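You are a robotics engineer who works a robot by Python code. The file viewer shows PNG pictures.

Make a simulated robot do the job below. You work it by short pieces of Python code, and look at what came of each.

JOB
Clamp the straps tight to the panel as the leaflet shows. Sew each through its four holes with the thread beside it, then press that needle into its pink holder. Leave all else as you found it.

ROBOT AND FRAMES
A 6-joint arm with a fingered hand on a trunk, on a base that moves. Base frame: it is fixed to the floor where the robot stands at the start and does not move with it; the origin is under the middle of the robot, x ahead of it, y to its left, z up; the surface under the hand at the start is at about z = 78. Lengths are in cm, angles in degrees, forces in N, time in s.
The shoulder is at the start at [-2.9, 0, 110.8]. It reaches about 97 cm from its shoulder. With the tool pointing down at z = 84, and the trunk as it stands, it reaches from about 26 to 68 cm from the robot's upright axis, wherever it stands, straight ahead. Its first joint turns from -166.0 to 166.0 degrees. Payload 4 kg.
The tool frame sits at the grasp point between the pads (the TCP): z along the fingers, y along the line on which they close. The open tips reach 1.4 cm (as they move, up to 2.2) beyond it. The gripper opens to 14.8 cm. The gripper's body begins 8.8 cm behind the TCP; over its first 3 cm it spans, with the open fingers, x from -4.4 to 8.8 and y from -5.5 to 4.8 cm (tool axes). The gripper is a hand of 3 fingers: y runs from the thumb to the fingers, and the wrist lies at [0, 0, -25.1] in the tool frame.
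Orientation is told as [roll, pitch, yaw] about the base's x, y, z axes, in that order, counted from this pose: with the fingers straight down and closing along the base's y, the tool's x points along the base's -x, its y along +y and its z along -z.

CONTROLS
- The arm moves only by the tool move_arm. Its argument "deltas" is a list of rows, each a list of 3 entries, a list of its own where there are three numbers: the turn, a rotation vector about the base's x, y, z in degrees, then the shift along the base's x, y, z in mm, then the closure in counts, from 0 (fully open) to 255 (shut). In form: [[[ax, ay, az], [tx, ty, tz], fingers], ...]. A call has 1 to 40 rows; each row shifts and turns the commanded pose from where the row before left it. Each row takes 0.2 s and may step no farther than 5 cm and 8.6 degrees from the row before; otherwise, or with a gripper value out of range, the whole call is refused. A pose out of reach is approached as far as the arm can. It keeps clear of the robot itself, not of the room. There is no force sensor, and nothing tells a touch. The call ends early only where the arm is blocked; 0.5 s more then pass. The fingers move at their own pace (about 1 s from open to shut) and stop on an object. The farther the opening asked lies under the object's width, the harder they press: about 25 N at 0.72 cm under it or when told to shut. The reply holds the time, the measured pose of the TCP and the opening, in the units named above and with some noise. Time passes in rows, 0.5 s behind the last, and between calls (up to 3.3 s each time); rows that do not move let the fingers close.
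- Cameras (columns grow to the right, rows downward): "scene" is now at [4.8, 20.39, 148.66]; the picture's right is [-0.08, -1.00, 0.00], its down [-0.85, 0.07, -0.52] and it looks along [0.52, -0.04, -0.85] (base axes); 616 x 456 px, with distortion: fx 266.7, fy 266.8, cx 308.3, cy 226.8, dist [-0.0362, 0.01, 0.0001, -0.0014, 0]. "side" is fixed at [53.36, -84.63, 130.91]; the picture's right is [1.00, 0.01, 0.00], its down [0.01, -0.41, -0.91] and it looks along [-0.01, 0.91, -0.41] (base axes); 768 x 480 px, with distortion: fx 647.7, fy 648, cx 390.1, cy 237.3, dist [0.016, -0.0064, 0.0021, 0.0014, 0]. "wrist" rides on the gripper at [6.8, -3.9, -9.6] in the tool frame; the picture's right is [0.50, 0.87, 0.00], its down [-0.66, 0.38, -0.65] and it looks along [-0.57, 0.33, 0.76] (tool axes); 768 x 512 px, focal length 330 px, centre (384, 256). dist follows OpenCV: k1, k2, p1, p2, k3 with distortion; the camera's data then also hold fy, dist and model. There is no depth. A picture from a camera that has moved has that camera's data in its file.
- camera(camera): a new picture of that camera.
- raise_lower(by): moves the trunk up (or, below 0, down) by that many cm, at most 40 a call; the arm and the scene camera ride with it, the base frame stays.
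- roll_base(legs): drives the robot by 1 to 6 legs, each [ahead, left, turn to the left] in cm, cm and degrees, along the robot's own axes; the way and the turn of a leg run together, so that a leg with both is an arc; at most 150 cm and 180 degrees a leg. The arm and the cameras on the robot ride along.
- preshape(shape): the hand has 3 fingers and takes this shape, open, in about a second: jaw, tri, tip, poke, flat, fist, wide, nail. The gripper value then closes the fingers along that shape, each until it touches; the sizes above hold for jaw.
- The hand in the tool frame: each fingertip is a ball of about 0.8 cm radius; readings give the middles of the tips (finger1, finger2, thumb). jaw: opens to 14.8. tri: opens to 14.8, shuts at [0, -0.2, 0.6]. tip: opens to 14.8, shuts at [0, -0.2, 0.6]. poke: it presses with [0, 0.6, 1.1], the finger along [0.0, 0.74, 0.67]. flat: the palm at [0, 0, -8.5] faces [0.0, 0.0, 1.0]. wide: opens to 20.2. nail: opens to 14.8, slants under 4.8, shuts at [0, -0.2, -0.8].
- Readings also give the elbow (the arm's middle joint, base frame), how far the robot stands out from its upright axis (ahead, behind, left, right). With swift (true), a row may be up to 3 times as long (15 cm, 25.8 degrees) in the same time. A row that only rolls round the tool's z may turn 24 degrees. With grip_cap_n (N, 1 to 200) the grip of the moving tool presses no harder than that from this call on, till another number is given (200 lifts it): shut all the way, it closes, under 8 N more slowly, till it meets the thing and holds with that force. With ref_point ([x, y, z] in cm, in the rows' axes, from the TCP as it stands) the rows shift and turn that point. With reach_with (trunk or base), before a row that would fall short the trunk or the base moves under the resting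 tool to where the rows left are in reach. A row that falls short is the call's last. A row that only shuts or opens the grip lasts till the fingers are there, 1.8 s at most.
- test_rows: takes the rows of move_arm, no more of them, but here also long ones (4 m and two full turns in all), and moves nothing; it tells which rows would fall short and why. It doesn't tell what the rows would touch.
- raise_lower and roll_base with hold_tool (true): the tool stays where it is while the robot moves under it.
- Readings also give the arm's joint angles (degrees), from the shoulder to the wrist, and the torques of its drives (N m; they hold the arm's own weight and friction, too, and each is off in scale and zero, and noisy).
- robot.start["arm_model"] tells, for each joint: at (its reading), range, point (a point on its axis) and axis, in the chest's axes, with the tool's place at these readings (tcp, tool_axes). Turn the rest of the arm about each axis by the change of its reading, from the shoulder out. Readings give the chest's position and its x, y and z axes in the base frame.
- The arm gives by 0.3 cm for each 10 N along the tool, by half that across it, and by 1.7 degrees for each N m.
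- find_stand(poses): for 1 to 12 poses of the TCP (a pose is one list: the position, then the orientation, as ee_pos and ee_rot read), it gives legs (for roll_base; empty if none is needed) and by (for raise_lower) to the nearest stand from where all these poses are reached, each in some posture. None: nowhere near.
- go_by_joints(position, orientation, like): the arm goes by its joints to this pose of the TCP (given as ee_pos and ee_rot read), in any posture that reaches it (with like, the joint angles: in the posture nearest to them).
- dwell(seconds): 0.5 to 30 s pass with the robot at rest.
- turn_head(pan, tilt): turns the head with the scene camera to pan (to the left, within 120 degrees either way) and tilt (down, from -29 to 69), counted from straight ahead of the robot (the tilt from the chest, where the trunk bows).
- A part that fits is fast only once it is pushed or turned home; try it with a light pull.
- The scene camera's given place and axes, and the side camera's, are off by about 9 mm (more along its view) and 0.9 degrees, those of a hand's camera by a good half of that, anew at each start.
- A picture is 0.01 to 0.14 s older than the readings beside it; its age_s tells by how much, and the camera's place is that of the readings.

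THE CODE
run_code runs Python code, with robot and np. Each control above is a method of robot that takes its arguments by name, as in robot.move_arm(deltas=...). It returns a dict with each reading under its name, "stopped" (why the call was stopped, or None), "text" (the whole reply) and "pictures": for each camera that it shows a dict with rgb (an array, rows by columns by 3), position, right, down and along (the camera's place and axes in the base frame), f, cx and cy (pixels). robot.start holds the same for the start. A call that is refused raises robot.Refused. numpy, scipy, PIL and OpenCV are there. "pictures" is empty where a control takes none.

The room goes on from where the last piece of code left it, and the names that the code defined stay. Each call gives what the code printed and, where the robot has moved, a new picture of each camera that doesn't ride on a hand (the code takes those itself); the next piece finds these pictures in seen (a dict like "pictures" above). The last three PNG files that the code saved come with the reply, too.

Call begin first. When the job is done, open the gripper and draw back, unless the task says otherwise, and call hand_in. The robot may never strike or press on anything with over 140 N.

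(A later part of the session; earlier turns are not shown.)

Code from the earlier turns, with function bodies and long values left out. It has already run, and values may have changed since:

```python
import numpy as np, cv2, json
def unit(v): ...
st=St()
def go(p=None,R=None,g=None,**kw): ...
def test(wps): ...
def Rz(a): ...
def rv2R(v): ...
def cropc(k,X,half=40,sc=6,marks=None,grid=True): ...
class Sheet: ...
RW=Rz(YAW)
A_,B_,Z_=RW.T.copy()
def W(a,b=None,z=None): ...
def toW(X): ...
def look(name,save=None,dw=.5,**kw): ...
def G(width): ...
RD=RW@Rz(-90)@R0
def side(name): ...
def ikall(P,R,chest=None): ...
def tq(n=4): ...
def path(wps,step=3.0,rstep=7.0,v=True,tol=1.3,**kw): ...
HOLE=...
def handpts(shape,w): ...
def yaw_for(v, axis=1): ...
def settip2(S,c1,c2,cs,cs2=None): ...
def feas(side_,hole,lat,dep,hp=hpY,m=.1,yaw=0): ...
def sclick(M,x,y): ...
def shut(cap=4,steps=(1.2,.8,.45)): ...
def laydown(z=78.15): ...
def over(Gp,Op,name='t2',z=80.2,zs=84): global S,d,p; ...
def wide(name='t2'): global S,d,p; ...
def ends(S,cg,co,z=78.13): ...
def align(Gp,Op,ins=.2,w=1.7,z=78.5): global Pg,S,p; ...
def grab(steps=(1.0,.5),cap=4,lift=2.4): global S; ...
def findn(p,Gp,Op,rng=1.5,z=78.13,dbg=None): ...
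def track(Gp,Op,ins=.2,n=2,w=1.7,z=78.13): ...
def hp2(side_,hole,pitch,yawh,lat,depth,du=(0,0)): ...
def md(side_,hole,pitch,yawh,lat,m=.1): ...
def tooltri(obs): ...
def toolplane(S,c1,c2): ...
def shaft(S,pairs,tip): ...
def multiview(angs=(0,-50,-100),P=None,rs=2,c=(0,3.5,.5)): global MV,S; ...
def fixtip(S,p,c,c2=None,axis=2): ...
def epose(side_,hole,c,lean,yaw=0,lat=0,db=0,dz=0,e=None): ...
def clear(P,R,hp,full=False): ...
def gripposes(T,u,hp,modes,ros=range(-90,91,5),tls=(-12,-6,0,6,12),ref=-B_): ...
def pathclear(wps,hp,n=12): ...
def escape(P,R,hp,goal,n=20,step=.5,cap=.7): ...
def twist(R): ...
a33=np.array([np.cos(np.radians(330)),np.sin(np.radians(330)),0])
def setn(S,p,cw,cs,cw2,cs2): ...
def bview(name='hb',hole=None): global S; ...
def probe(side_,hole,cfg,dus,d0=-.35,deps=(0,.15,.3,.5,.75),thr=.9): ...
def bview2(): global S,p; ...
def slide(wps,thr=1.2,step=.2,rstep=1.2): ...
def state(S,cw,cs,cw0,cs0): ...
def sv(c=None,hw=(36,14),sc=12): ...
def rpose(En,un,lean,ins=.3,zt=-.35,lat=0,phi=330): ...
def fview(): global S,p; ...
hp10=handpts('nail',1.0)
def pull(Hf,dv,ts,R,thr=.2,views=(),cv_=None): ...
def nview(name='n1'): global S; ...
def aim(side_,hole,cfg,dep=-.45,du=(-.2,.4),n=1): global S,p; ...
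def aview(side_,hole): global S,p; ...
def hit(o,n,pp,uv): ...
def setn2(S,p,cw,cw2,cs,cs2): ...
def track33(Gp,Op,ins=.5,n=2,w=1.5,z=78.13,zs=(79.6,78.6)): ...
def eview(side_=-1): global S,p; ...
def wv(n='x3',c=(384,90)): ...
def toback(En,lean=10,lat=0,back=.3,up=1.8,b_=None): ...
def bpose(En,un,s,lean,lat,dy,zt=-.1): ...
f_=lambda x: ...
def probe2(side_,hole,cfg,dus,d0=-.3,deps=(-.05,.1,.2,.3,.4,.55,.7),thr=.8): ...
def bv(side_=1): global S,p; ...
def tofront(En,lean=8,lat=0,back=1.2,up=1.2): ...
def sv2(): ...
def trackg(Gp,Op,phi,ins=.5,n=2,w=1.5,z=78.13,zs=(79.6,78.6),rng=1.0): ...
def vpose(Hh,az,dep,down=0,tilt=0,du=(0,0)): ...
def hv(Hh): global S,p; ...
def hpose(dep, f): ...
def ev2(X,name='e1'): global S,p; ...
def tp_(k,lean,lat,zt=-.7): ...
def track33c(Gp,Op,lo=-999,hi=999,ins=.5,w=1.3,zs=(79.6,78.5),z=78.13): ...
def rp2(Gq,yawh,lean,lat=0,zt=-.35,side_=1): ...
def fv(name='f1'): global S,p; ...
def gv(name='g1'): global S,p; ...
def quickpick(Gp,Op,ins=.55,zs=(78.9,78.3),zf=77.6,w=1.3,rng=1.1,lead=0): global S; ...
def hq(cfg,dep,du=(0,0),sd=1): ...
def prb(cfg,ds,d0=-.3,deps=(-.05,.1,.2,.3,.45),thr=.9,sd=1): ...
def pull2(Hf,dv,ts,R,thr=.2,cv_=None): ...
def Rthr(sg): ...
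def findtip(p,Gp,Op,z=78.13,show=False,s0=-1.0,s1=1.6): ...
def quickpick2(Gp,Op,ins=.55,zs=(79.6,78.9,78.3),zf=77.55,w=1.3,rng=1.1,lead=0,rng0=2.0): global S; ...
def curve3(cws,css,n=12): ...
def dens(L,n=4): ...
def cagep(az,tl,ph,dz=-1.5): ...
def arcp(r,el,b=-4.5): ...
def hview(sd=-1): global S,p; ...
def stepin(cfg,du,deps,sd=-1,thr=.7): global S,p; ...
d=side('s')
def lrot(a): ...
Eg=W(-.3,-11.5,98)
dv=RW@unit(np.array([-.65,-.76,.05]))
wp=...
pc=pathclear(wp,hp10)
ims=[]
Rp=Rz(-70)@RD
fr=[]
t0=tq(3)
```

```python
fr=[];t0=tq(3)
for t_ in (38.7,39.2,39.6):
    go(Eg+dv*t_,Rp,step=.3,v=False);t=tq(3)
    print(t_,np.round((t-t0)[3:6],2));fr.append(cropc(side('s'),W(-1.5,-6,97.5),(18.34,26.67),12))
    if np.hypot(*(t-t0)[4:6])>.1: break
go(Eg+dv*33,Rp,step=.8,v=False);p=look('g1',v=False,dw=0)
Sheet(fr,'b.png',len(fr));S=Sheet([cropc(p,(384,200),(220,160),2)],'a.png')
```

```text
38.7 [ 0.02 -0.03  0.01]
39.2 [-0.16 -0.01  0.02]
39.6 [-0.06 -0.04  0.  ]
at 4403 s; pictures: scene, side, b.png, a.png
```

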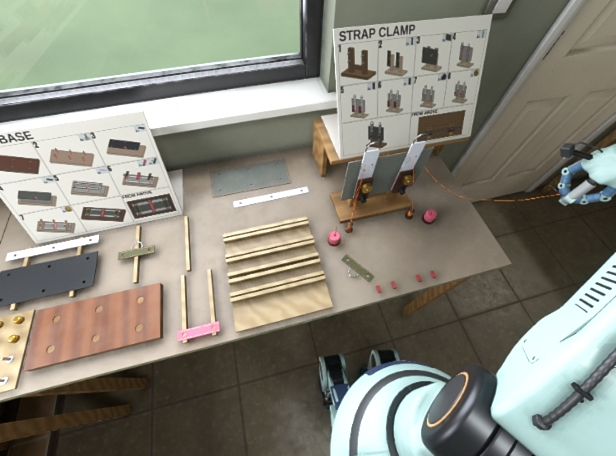

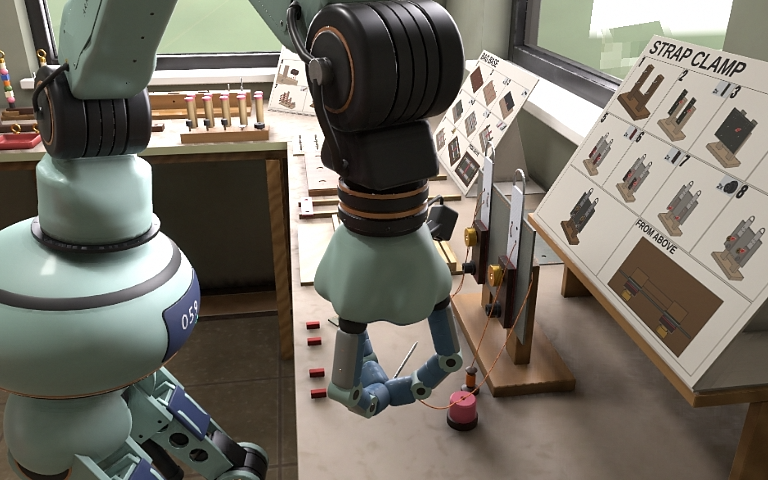

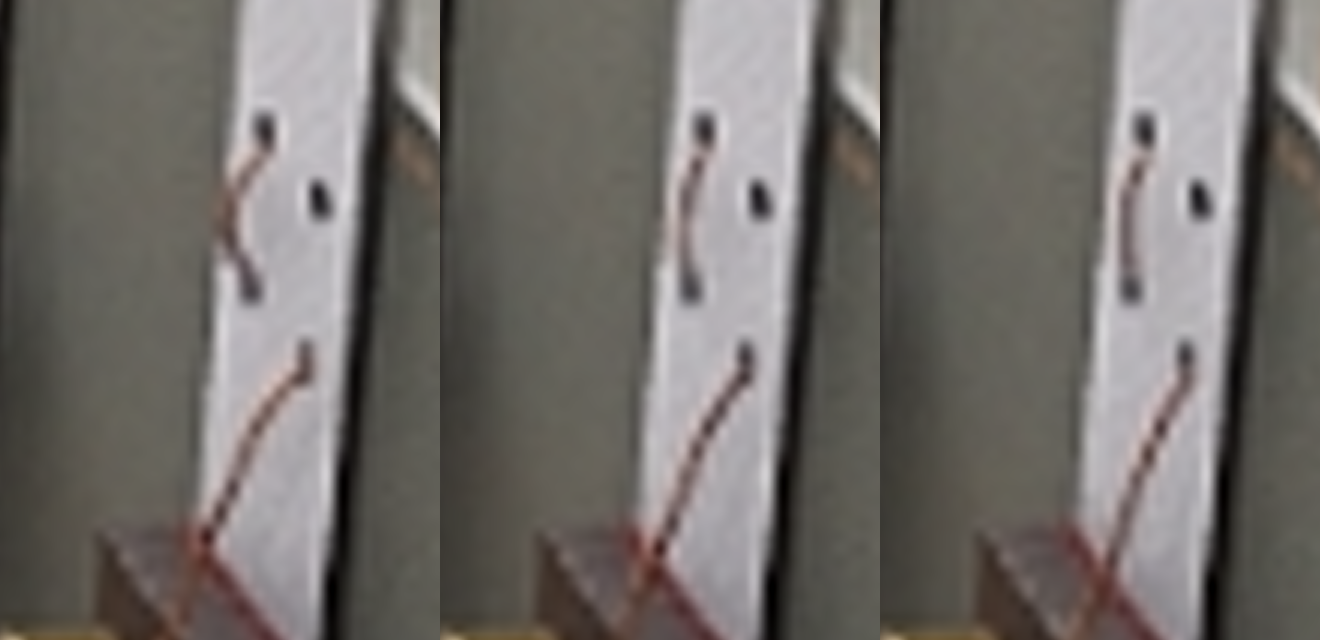

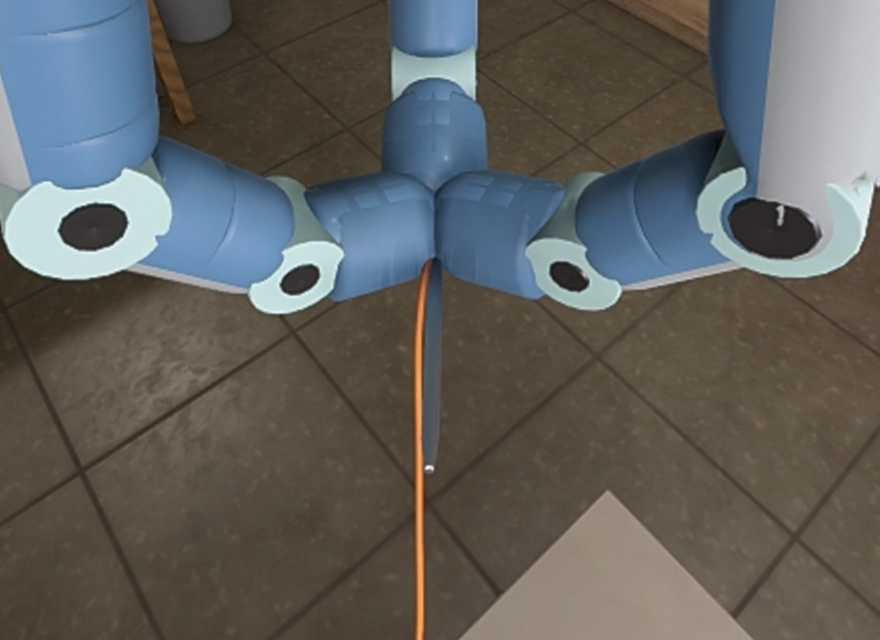

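```python
Rl=rv2R(-B_*np.radians(22))@Rz(55)@RD;print(np.round(RW.T@Rl[:,2],2),np.round(RW.T@Rl@(a33*np.cos(.52)+[0,0,-np.sin(.52)]),2))
hp00=handpts('nail',0)
Pl=W(-16.5,-18.5,78.3);print(clear(Pl,Rl,hp00,True),[np.round(q) for q in ikall(Pl,Rl)])
wp=[(W(-20,-32,93),Rz(-30)@RD),(W(-18,-27,85),Rz(40)@RD),(Pl+Z_*2.5-B_*2,Rl),(Pl+Z_*.8,Rl)]
print(pathclear(wp,hp00),test(wp))
path(wp,step=1.2,rstep=5,v=False)
p=look('g1',v=False,dw=0);d=side('s')
S=Sheet([cropc(p,(384,200),(220,160),2),cropc(d,st.p+A_*3,(88,64),5)],'a.png')
```

```text
[ 0.37 -0.   -0.93] [-0.99  0.08  0.14]
(np.float64(0.1), array([ 0.  , -2.92, -1.32,  0.8 ]), array([-30.,  40., -60., 100.,  70.,  78.]), np.float64(15.72), array([-4.42,  2.55, -4.02,  0.92])) [array([ 39.,  40.,   0., 120., -87., -21., -13.]), array([ 39.,  40.,   0., 120.,  93.,  21., 167.])]
[np.float64(15.06), np.float64(7.06), np.float64(2.6), np.float64(0.9)] would fall short: row 3, 4 (row 3: joint 6 at its end (1 is at the shoulder); short by 0.6 cm and 2.0 degrees; another posture of the arm reaches the last pose; with reach_with the robot looks for a place from which the rows are in reach)
fingertips at the last pose, as now bent (base frame): [[53.6, -25.0, 79.4], [54.6, -25.6, 79.8], [53.7, -26.3, 79.4]]
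t4409 pos [ 54.72 -27.78  80.79] rot [ 11.6 -16.2 -28.2] err [ 0.33 -2.26  1.69] [-0.44  2.12 -1.11] w 0.0 q [40.5, 36.7, 0.0, 116.4, 73.0, 21.1, -172.6] 
t: 4409.3
ee_pos: [54.72, -27.78, 80.79]
ee_rot: [11.6, -16.2, -28.2]
grip_width: 0.0
shape: nail
fingertips: [[0.67, 0.29, -0.87], [-0.48, 0.15, -0.81], [-0.02, -0.96, -0.84]]
joint angles: [40.5, 36.7, 0.0, 116.4, 73.0, 21.1, -172.6]
joint torques: [2.25, -14.86, 0.66, -5.47, -0.19, 0.15, -0.08]
elbow: [36.11, -16.75, 135.31]
out of reach, approached as far as the arm can: row 29 (row 29: joint 6 at its end (1 is at the shoulder); short by 0.6 cm and 2.0 degrees)
joints allow a turn about the tool's z of: [340.0, 0.0]
trunk travel left (down, up): [-25.9, 5.8]
robot x, y, heading: [16.06, -0.3, -0.0]
stands out: [43.5, 28.8, 34.0, 34.4]
chest position: [10.2, -0.02, 111.3]
chest axes: [[0.9891, -0.003, -0.1475], [0.0031, 1.0, -0.0001], [0.1475, -0.0004, 0.9891]]
head pan, tilt: [-4.6, 58.6]
Traceback (most recent call last):
  File "code591", line 6, in <module>
    path(wp,step=1.2,rstep=5,v=False)
    ~~~~^^^^^^^^^^^^^^^^^^^^^^^^^^^^^
  File "code90", line 16, in path
    rep(r); print(r['text']); sync(); raise RuntimeError('stopped/short '+str(r['stopped']))
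                                      ^^^^^^^^^^^^^^^^^^^^^^^^^^^^^^^^^^^^^^^^^^^^^^^^^^^^^^
RuntimeError: stopped/short None
at 4409 s; pictures: scene, side
```

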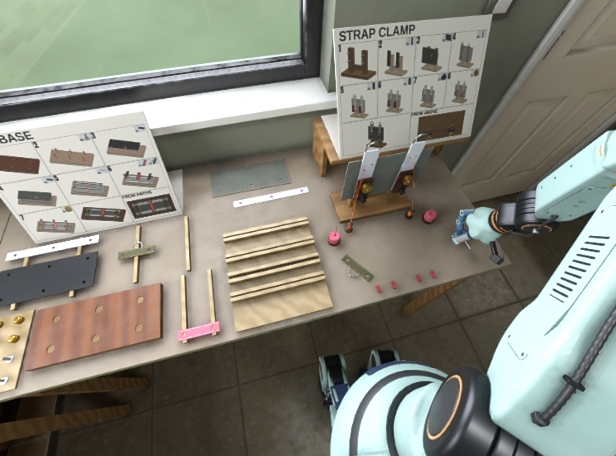

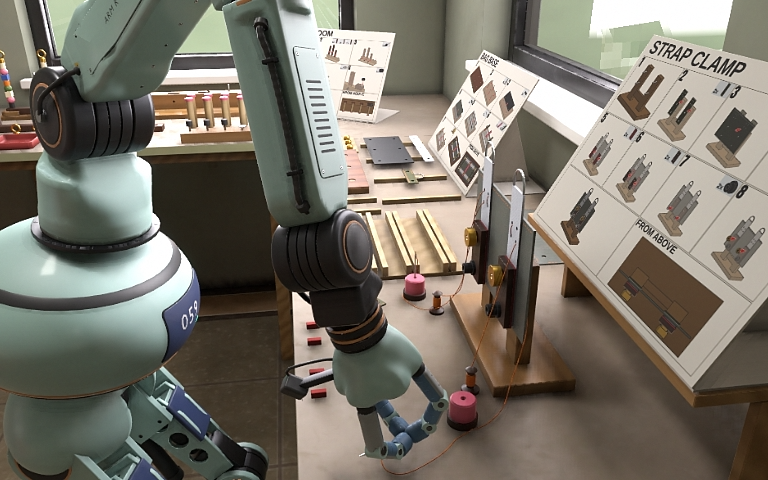

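```python
def layR(yaw,tilt):
    R_=Rz(yaw)@RD;n=R_@a33;return rv2R(np.cross(Z_,n)*np.radians(tilt))@R_
for yaw,tilt in [(35,20),(30,20),(40,15),(25,20)]:
    R_=layR(yaw,tilt);print(yaw,tilt,np.round(RW.T@R_[:,2],2),[np.round(q) for q in ikall(Pl,R_) if q[5]>0],test([(Pl+Z_*2.5-B_*2,R_),(Pl,R_)])[:60])
```

```text
35 20 [ 0.31 -0.14 -0.94] [array([ 34.,  38.,   0., 123., 122.,  13., 162.])] would fall short: row 2 (row 2: joint 6 at its end (1 is at 
30 20 [ 0.3  -0.17 -0.94] [array([ 33.,  38.,   0., 123., 130.,  11., 159.])] would fall short: row 2 (row 2: joint 6 at its end (1 is at 
40 15 [ 0.24 -0.09 -0.97] [array([  34.,   38.,    0.,  119.,   78.,   11., -160.])] every row is in reach
fingertips at the last pose, as now be
25 20 [ 0.28 -0.2  -0.94] [] would fall short: row 2 (row 2: joint 6 at its end (1 is at
at 4409 s; pictures: scene, side
```

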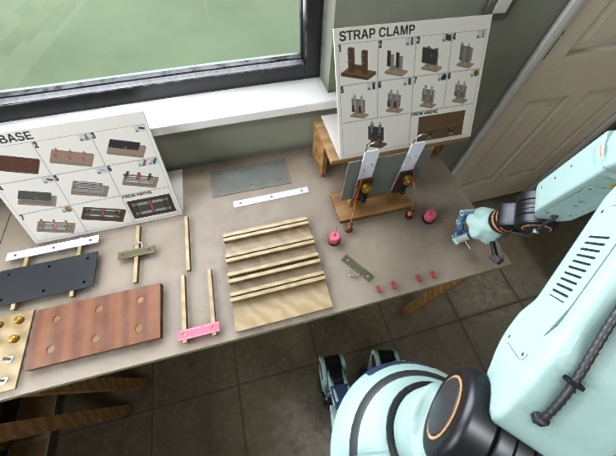

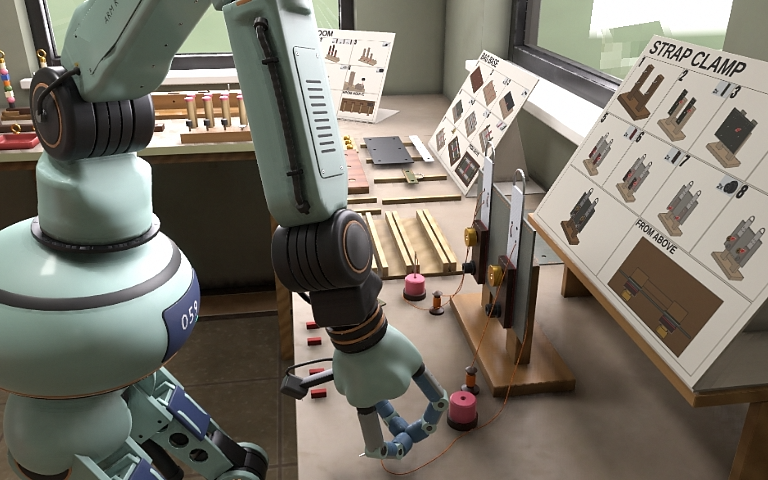

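```python
Rl=layR(45,12);Pl=W(-16.0,-18.5,78.3)
wp=[(Pl+Z_*2.5-B_*2,Rl),(Pl+Z_*.8,Rl),(Pl,Rl)];tx=test(wp);print(tx[:80],pathclear(wp,hp00))
assert tx.startswith('every')
path(wp[:2],step=.8,rstep=4,v=False);go(Pl,step=.25,v=False);d0=side('s0')
for w_ in (.5,1.0,1.4): go(g=G(w_),v=False)
p0=look('g0',v=False,dw=0)
go(st.p+Z_*3,step=.6,v=False);p=look('g1',v=False,dw=0);d=side('s')
S=Sheet([cropc(p0,(384,200),(220,160),2),cropc(d0,Pl,(55,40),8),cropc(p,(384,200),(220,160),2),cropc(d,Pl,(88,64),5)],'a.png',2)
```

```text
every row is in reach
fingertips at the last pose, as now bent (base frame): [[5 [np.float64(2.64), np.float64(1.06), np.float64(0.26)]
at 4417 s; pictures: scene, side, a.png
```

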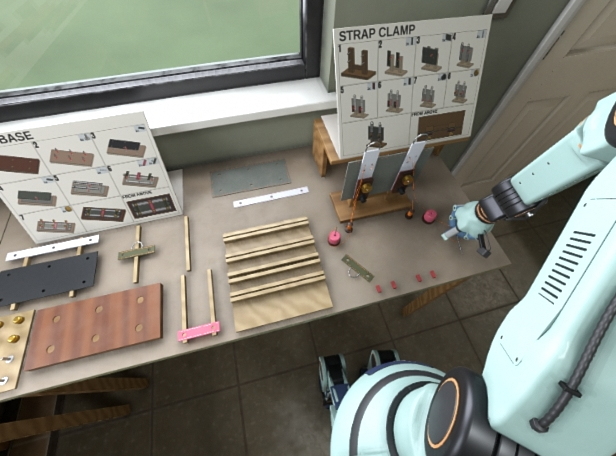

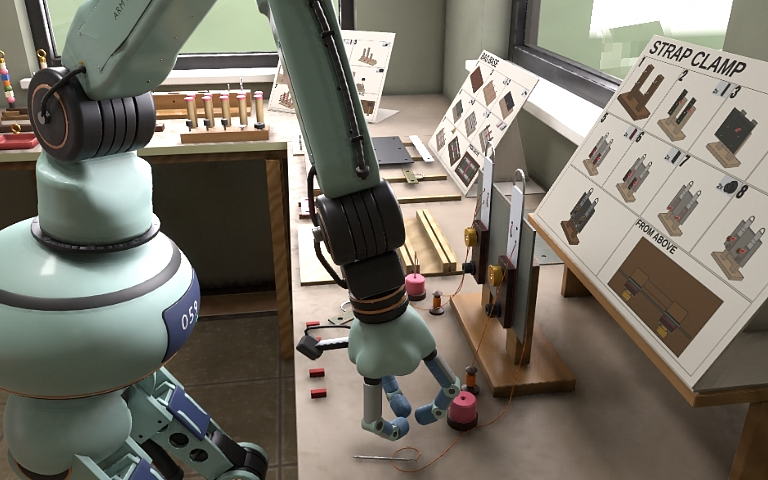

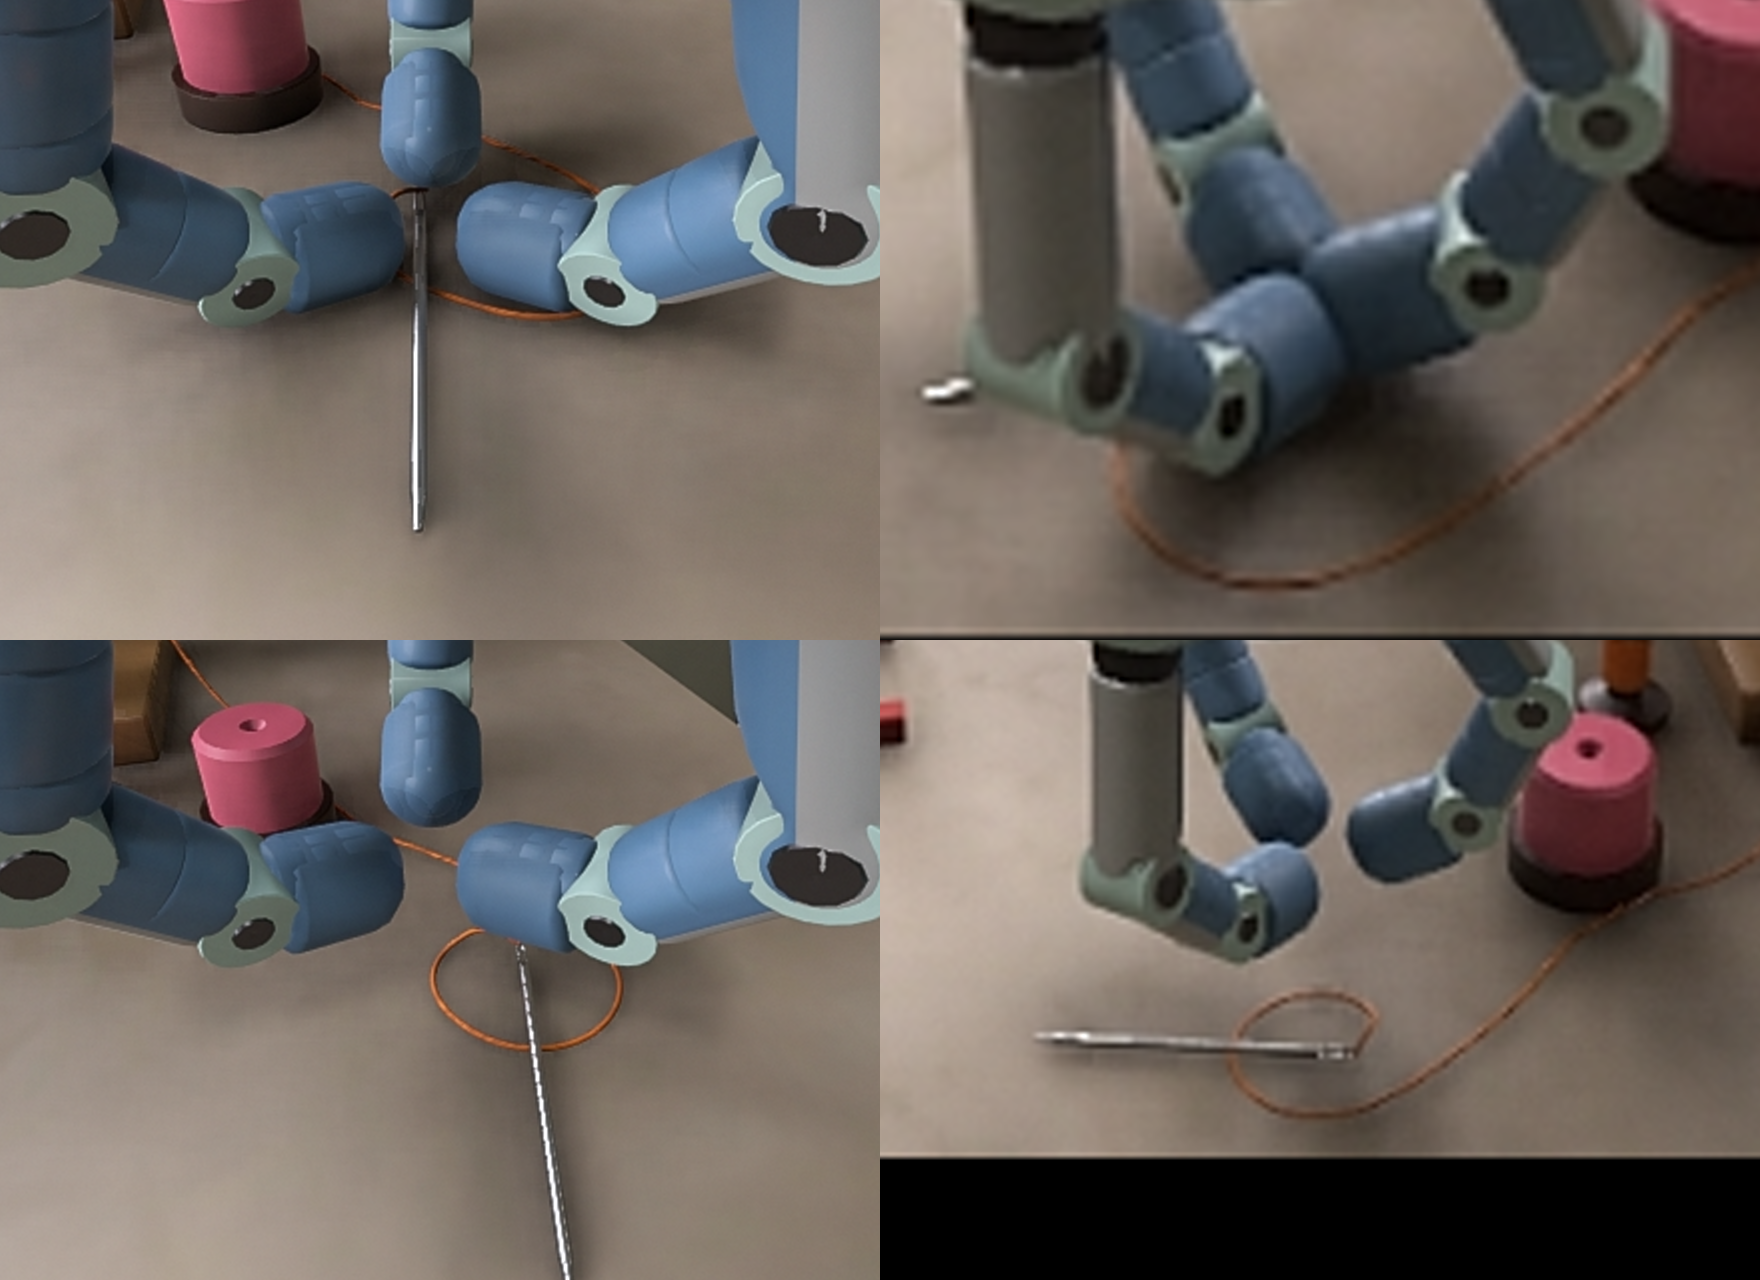

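```python
Gp,Op=ends(S,(1035,1037),(1355,1052));v=unit(Op-Gp);Op=Gp+v*7.15
st.g=G(1.3)
path([(st.p+Z_*2-A_*1.5,Rz(20)@RD),(st.p+Z_*2-A_*4,Rz(-50)@RD),(np.r_[(Gp-v*1.0-B_*1.5)[:2],82],Rz(yaw_for(v)-120)@RD)],step=3,rstep=8.5,v=False)
p=look('t1',v=False,dw=0);Gp,Op=findn(p,Gp-B_*1.5,Op-B_*1.5,rng=3);v=unit(Op-Gp);s_=findtip(p,Gp,Op);print(s_,toW(Gp),toW(Op))
S=Sheet([cropc(p,(384,200),(293.34,200),3,marks=[Gp,Gp+v*s_,Op])],'a.png')
```

```text
grip end [-22.74 -19.78  78.13] other [-15.67 -21.3   78.13] len 7.22
findn score 28 dt 1.03 2.47
-0.7249999999999998 [-22.52 -20.27  78.13] [-15.37 -20.37  78.13]
at 4426 s; pictures: scene, side, a.png
```

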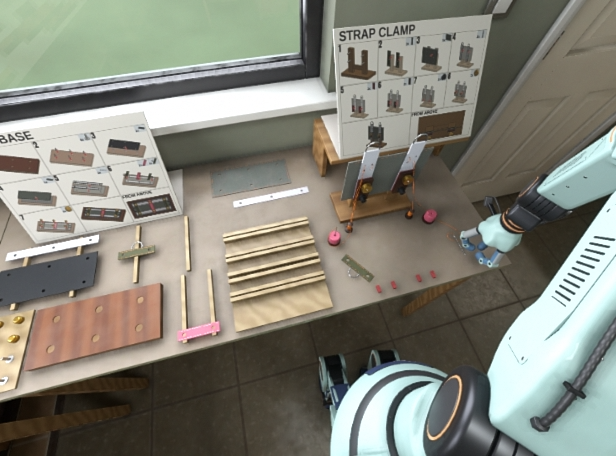

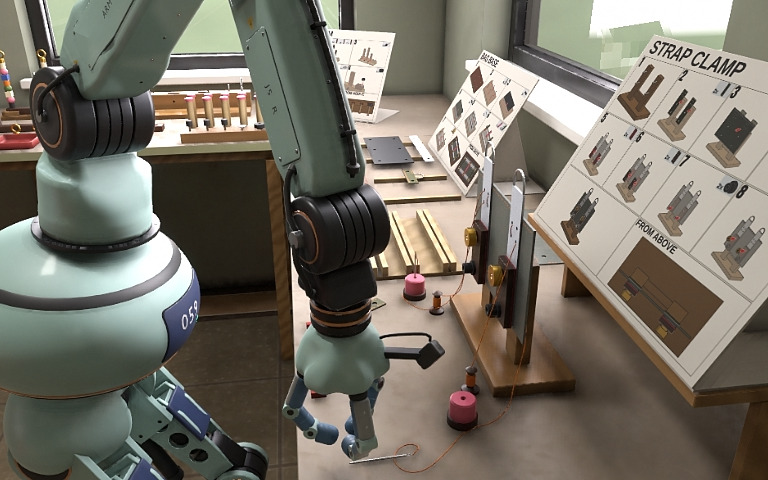

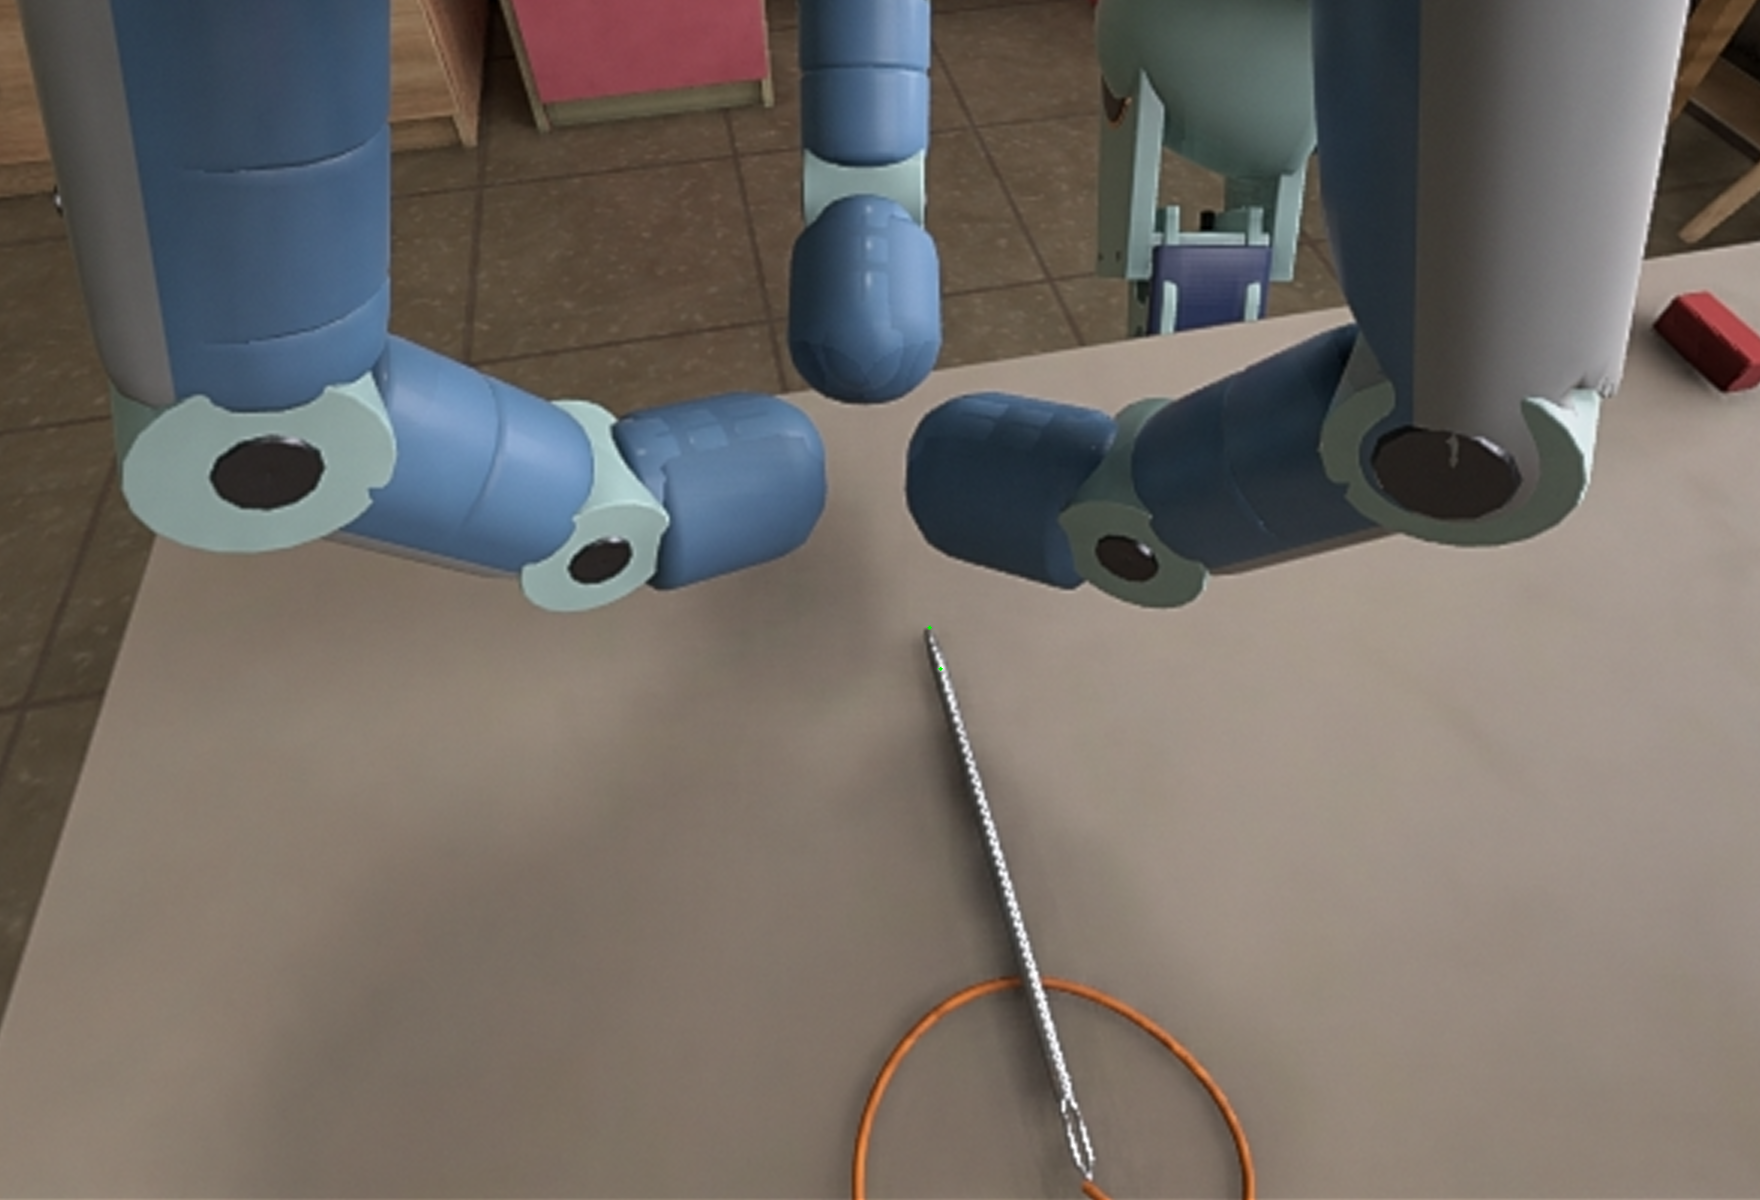

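```python
Gp=Gp+v*s_;Op=Gp+v*7.15
Gp,Op=quickpick2(Gp,Op,ins=.52,rng0=1.5,zf=77.5,lead=.5)
```

```text
findn score 32 dt 0.07 0.50
tip shift -0.22
findn score 28 dt 0.23 -0.17
tip shift -0.90
findn score 23 dt 0.17 0.03
tip shift 0.00
findn score 23 dt 0.17 -0.03
tip shift 0.10
0.03 [[0.73, 0.36, -0.8], [-0.75, 0.43, -0.81], [-0.03, -0.8, -0.77]]
[[0.68, 0.41, -0.66], [-0.6, 0.37, -0.74], [-0.03, -0.84, -0.65]] [-23.37 -19.65  78.13] [-16.23 -20.05  78.13]
at 4437 s; pictures: scene, side, a.png
```

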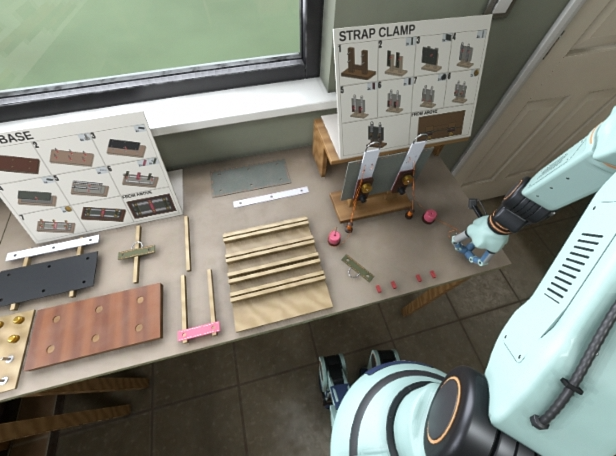

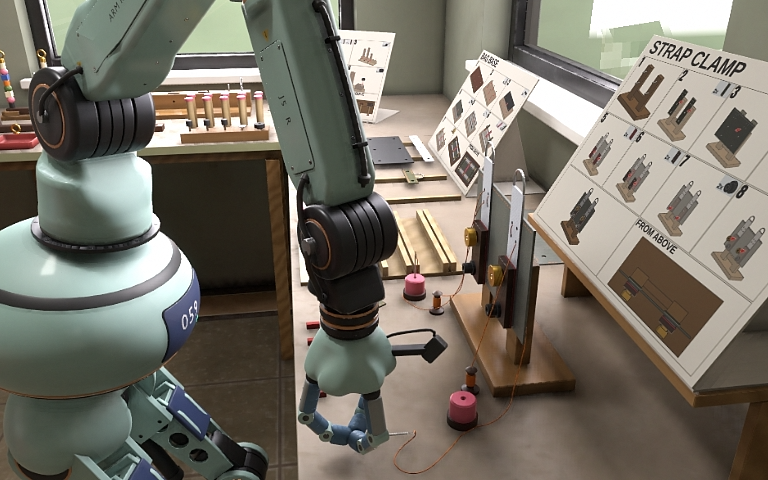

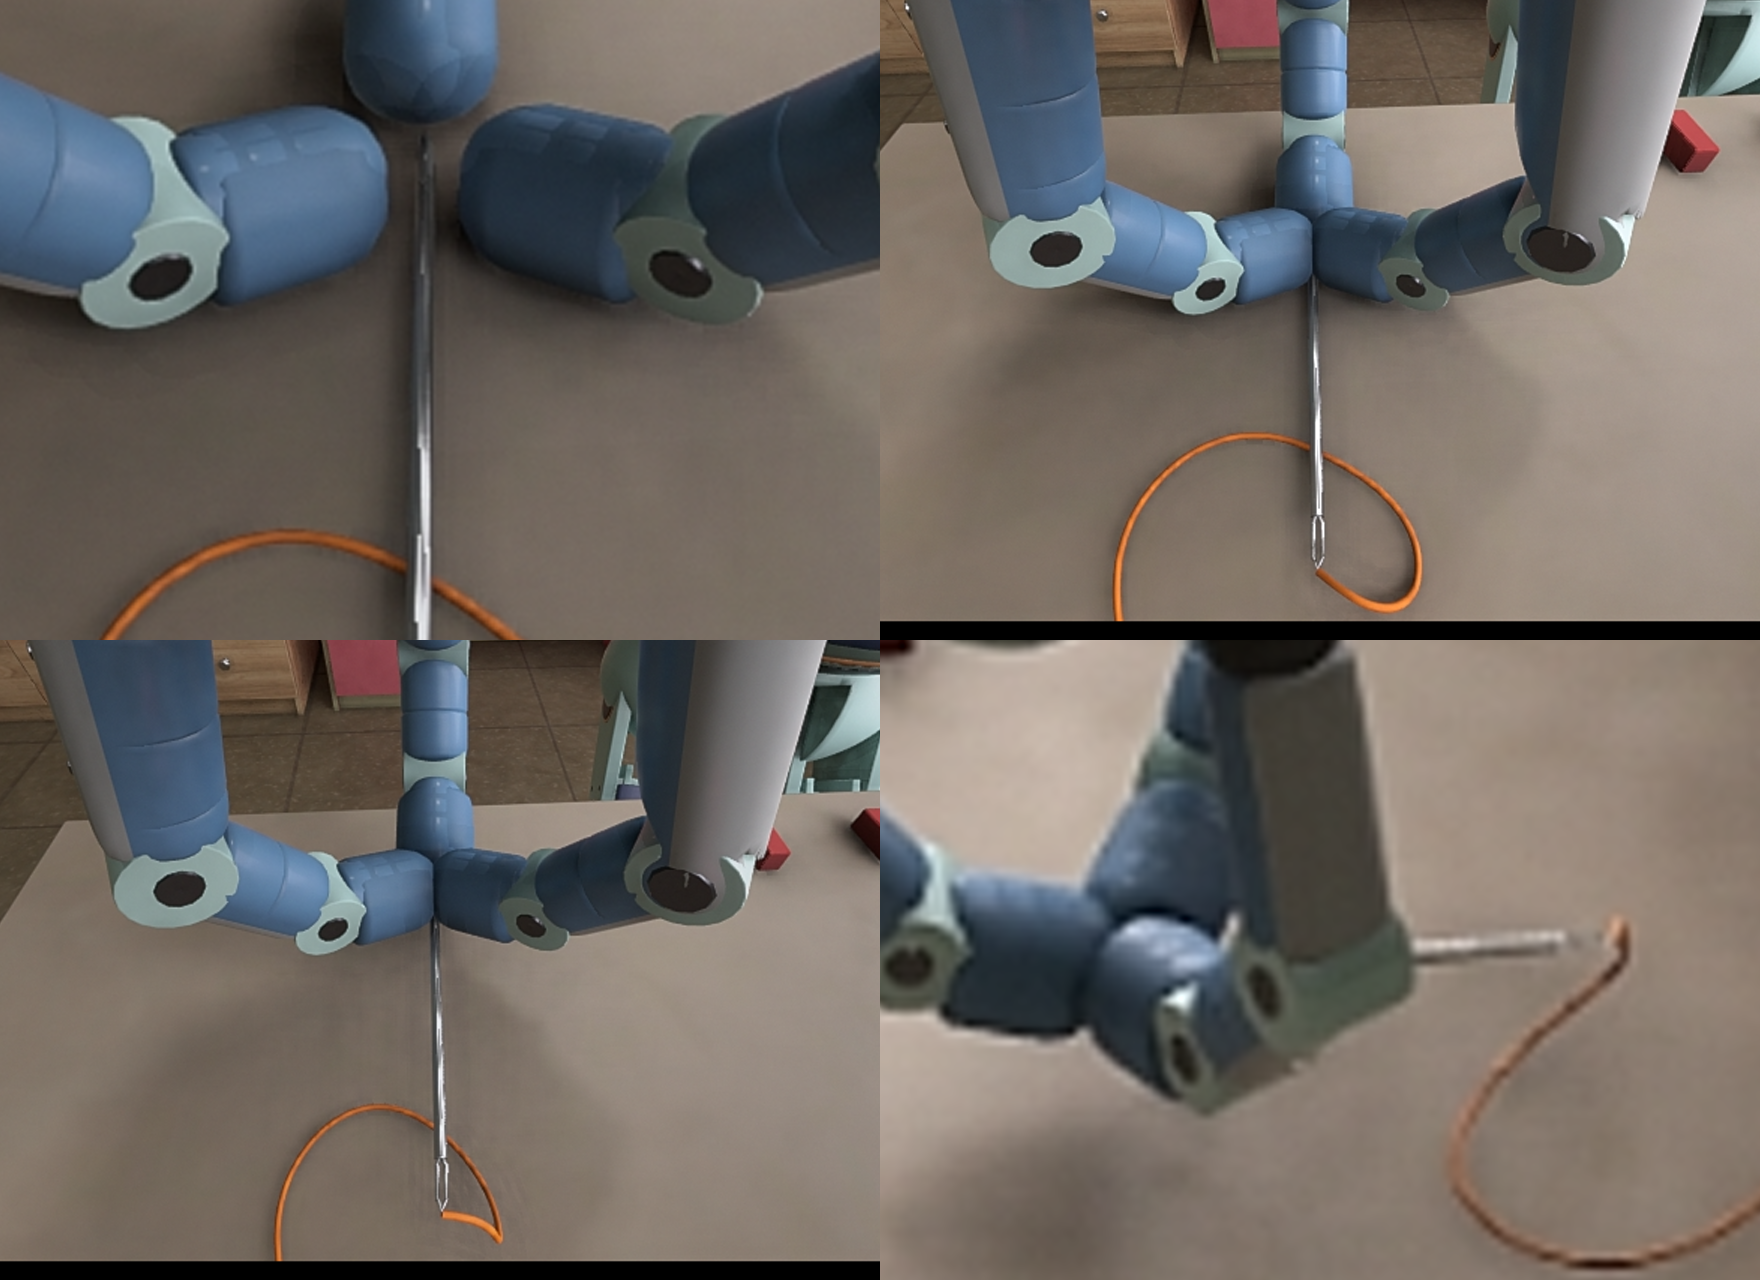

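```python
h=HOLE['R']['uo']
wp=[(W(-19,-22,92),Rz(-120)@RD),(W(-8,-25,102),Rz(-70)@RD),(W(0,-24,105),Rz(-20)@RD),(W(6,-20,105),Rz(40)@RD),(W(8.3,-14,105),Rz(60)@RD),(W(8.3,-7,104.3),Rz(60)@RD)]
tx=test(wp);pc=pathclear(wp,hp10);print(tx[:60],pc);assert tx.startswith('every') and min(pc)>.3
path(wp,step=1.3,rstep=5,v=False)
p=look('n1');d=side('s')
S=Sheet([cropc(p,(384,110),(146.67,106.67),3),cropc(d,st.p-A_*4.5,(27.5,20),16)],'a.png')
```

```text
every row is in reach
fingertips at the last pose, as now be [np.float64(2.56), np.float64(10.02), np.float64(9.7), np.float64(3.63), np.float64(1.33), np.float64(0.99)]
loc n 8 corr [ 0.07 -0.04  0.01  0.02 -0.01  0.  ] tool W [  8.45  -7.23 104.41] vs cmd [ 0.15 -0.23  0.11] [ 0.28 -0.1  -0.1 ]
at 4450 s; pictures: scene, side, a.png
```

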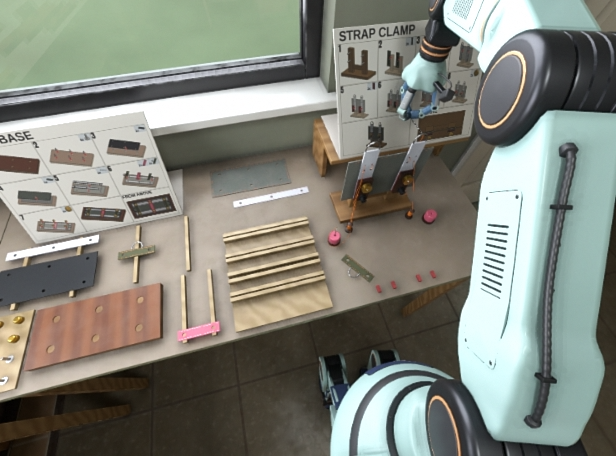

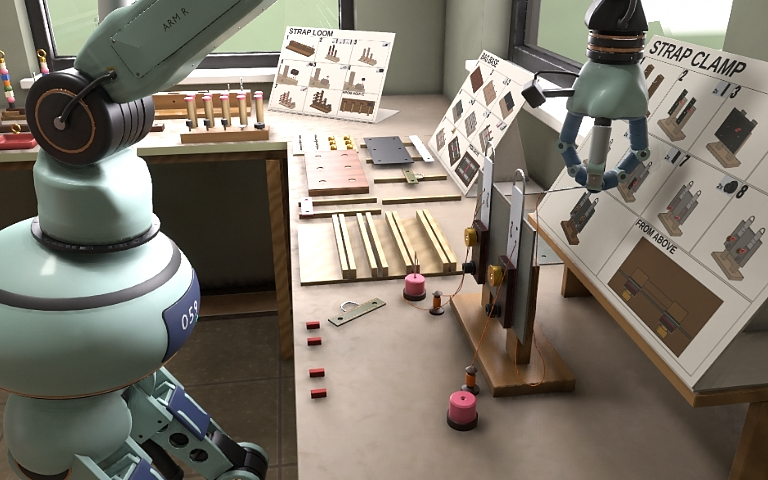

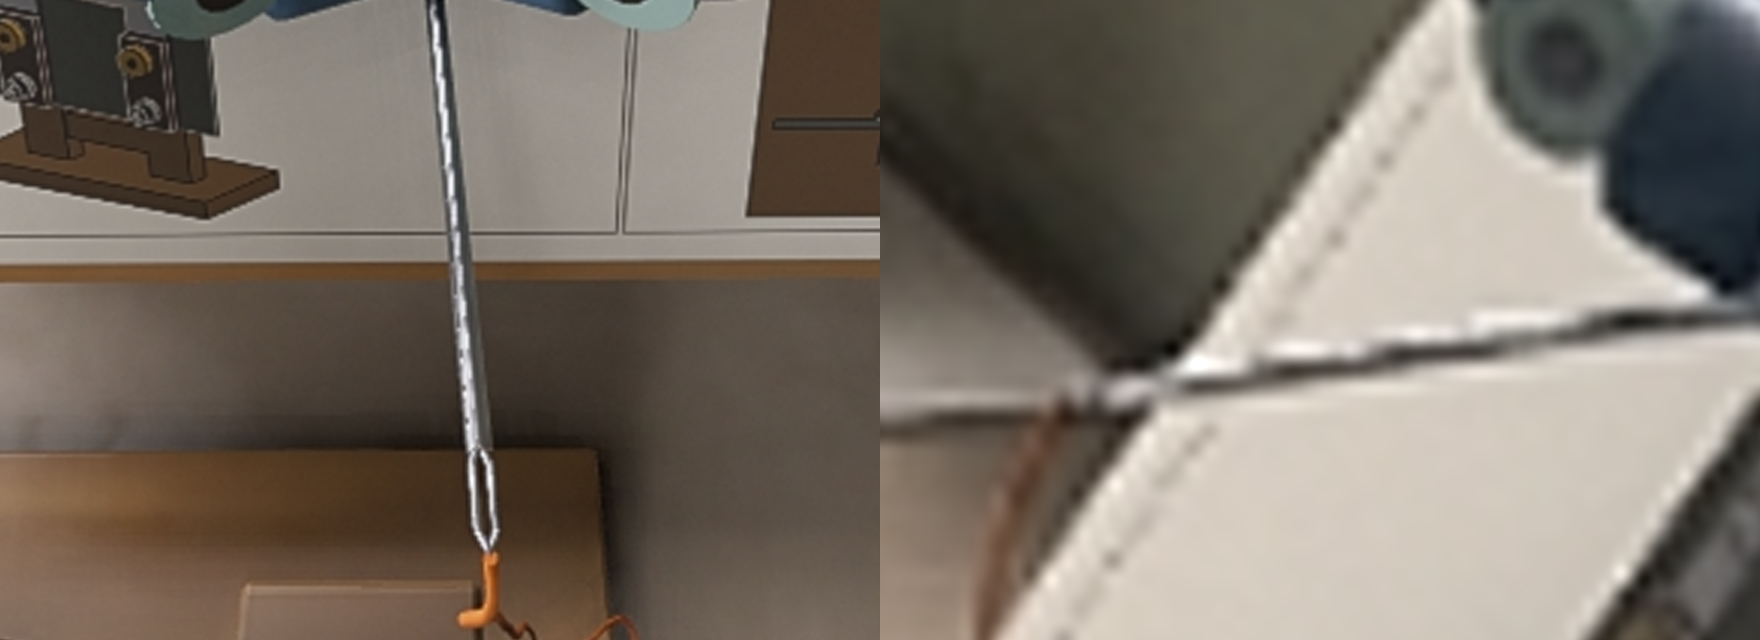

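```python
setn2(S,p,(490,555),(436,5),(1060,398),(1720,313))
for c_ in [(10,0,0),(8,0,0),(12,0,0),(10,0,-12),(6,0,-15),(14,0,0)]:
    print(c_,[(float(clear(*hp2(1,h,*c_,dep),hp10,True)[0]),float(clear(*hp2(1,h,*c_,dep),hp10,True)[3])) for dep in (-.7,-.3,.5,1.5)])
```

```text
lead [ 5.73 -3.99  0.27] [  1.49  -7.81 104.13] held [-0.13  0.09 -0.05] pitch up -2.5 dir -34.8
(10, 0, 0) [(1.54, 0.58), (1.63, 0.89), (1.94, 1.51), (1.7, 2.29)]
(8, 0, 0) [(1.47, 0.18), (1.54, 0.5), (1.8, 1.14), (1.81, 1.93)]
(12, 0, 0) [(1.63, 0.99), (1.75, 1.29), (2.1, 1.89), (1.61, 2.64)]
(10, 0, -12) [(1.96, 0.47), (2.04, 0.78), (2.32, 1.4), (2.03, 2.17)]
(6, 0, -15) [(2.07, -0.35), (2.1, -0.02), (2.27, 0.63), (2.05, 1.45)]
(14, 0, 0) [(1.75, 1.33), (1.89, 1.62), (2.05, 2.2), (1.56, 2.93)]
at 4450 s; pictures: none, as the robot has not moved
```

```python
cfg=(10,0,0);off=p['TP']-p['cp']
wp=[hq(cfg,-.7,(0,1.5)),hq(cfg,-.6,(0,0))];tx=test(wp);pc=pathclear(wp,hp10);print(tx[:60],pc);assert tx.startswith('every') and min(pc)>.2
path(wp,step=.5,rstep=2.5,v=False)
p=look('n1');d=side('s');T=p['TP']+p['TR']@st.nt;print(toW(T));mk=[T]+[W(.1,*x) for x in HOLE['R'].values()]
S=Sheet([cropc(p,(384,110),(146.67,106.67),3,marks=mk),cropc(d,W(3.5,*h),(36.67,26.67),12,marks=[T]),cropc(p,W(.4,*h),(44,32),10,marks=mk),cropc(d,W(0,-7,88),(110,80),4)],'a.png',2)
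```

```text
every row is in reach
fingertips at the last pose, as now be [np.float64(0.99), np.float64(0.73)]
loc n 9 corr [ 0.07 -0.01  0.05  0.02 -0.03  0.02] tool W [  7.64  -6.81 100.55] vs cmd [ 0.21 -0.19  0.09] [ 0.1  -0.17  0.21]
[ 0.75 -6.84 99.36]
at 4453 s; pictures: scene, side, a.png
```

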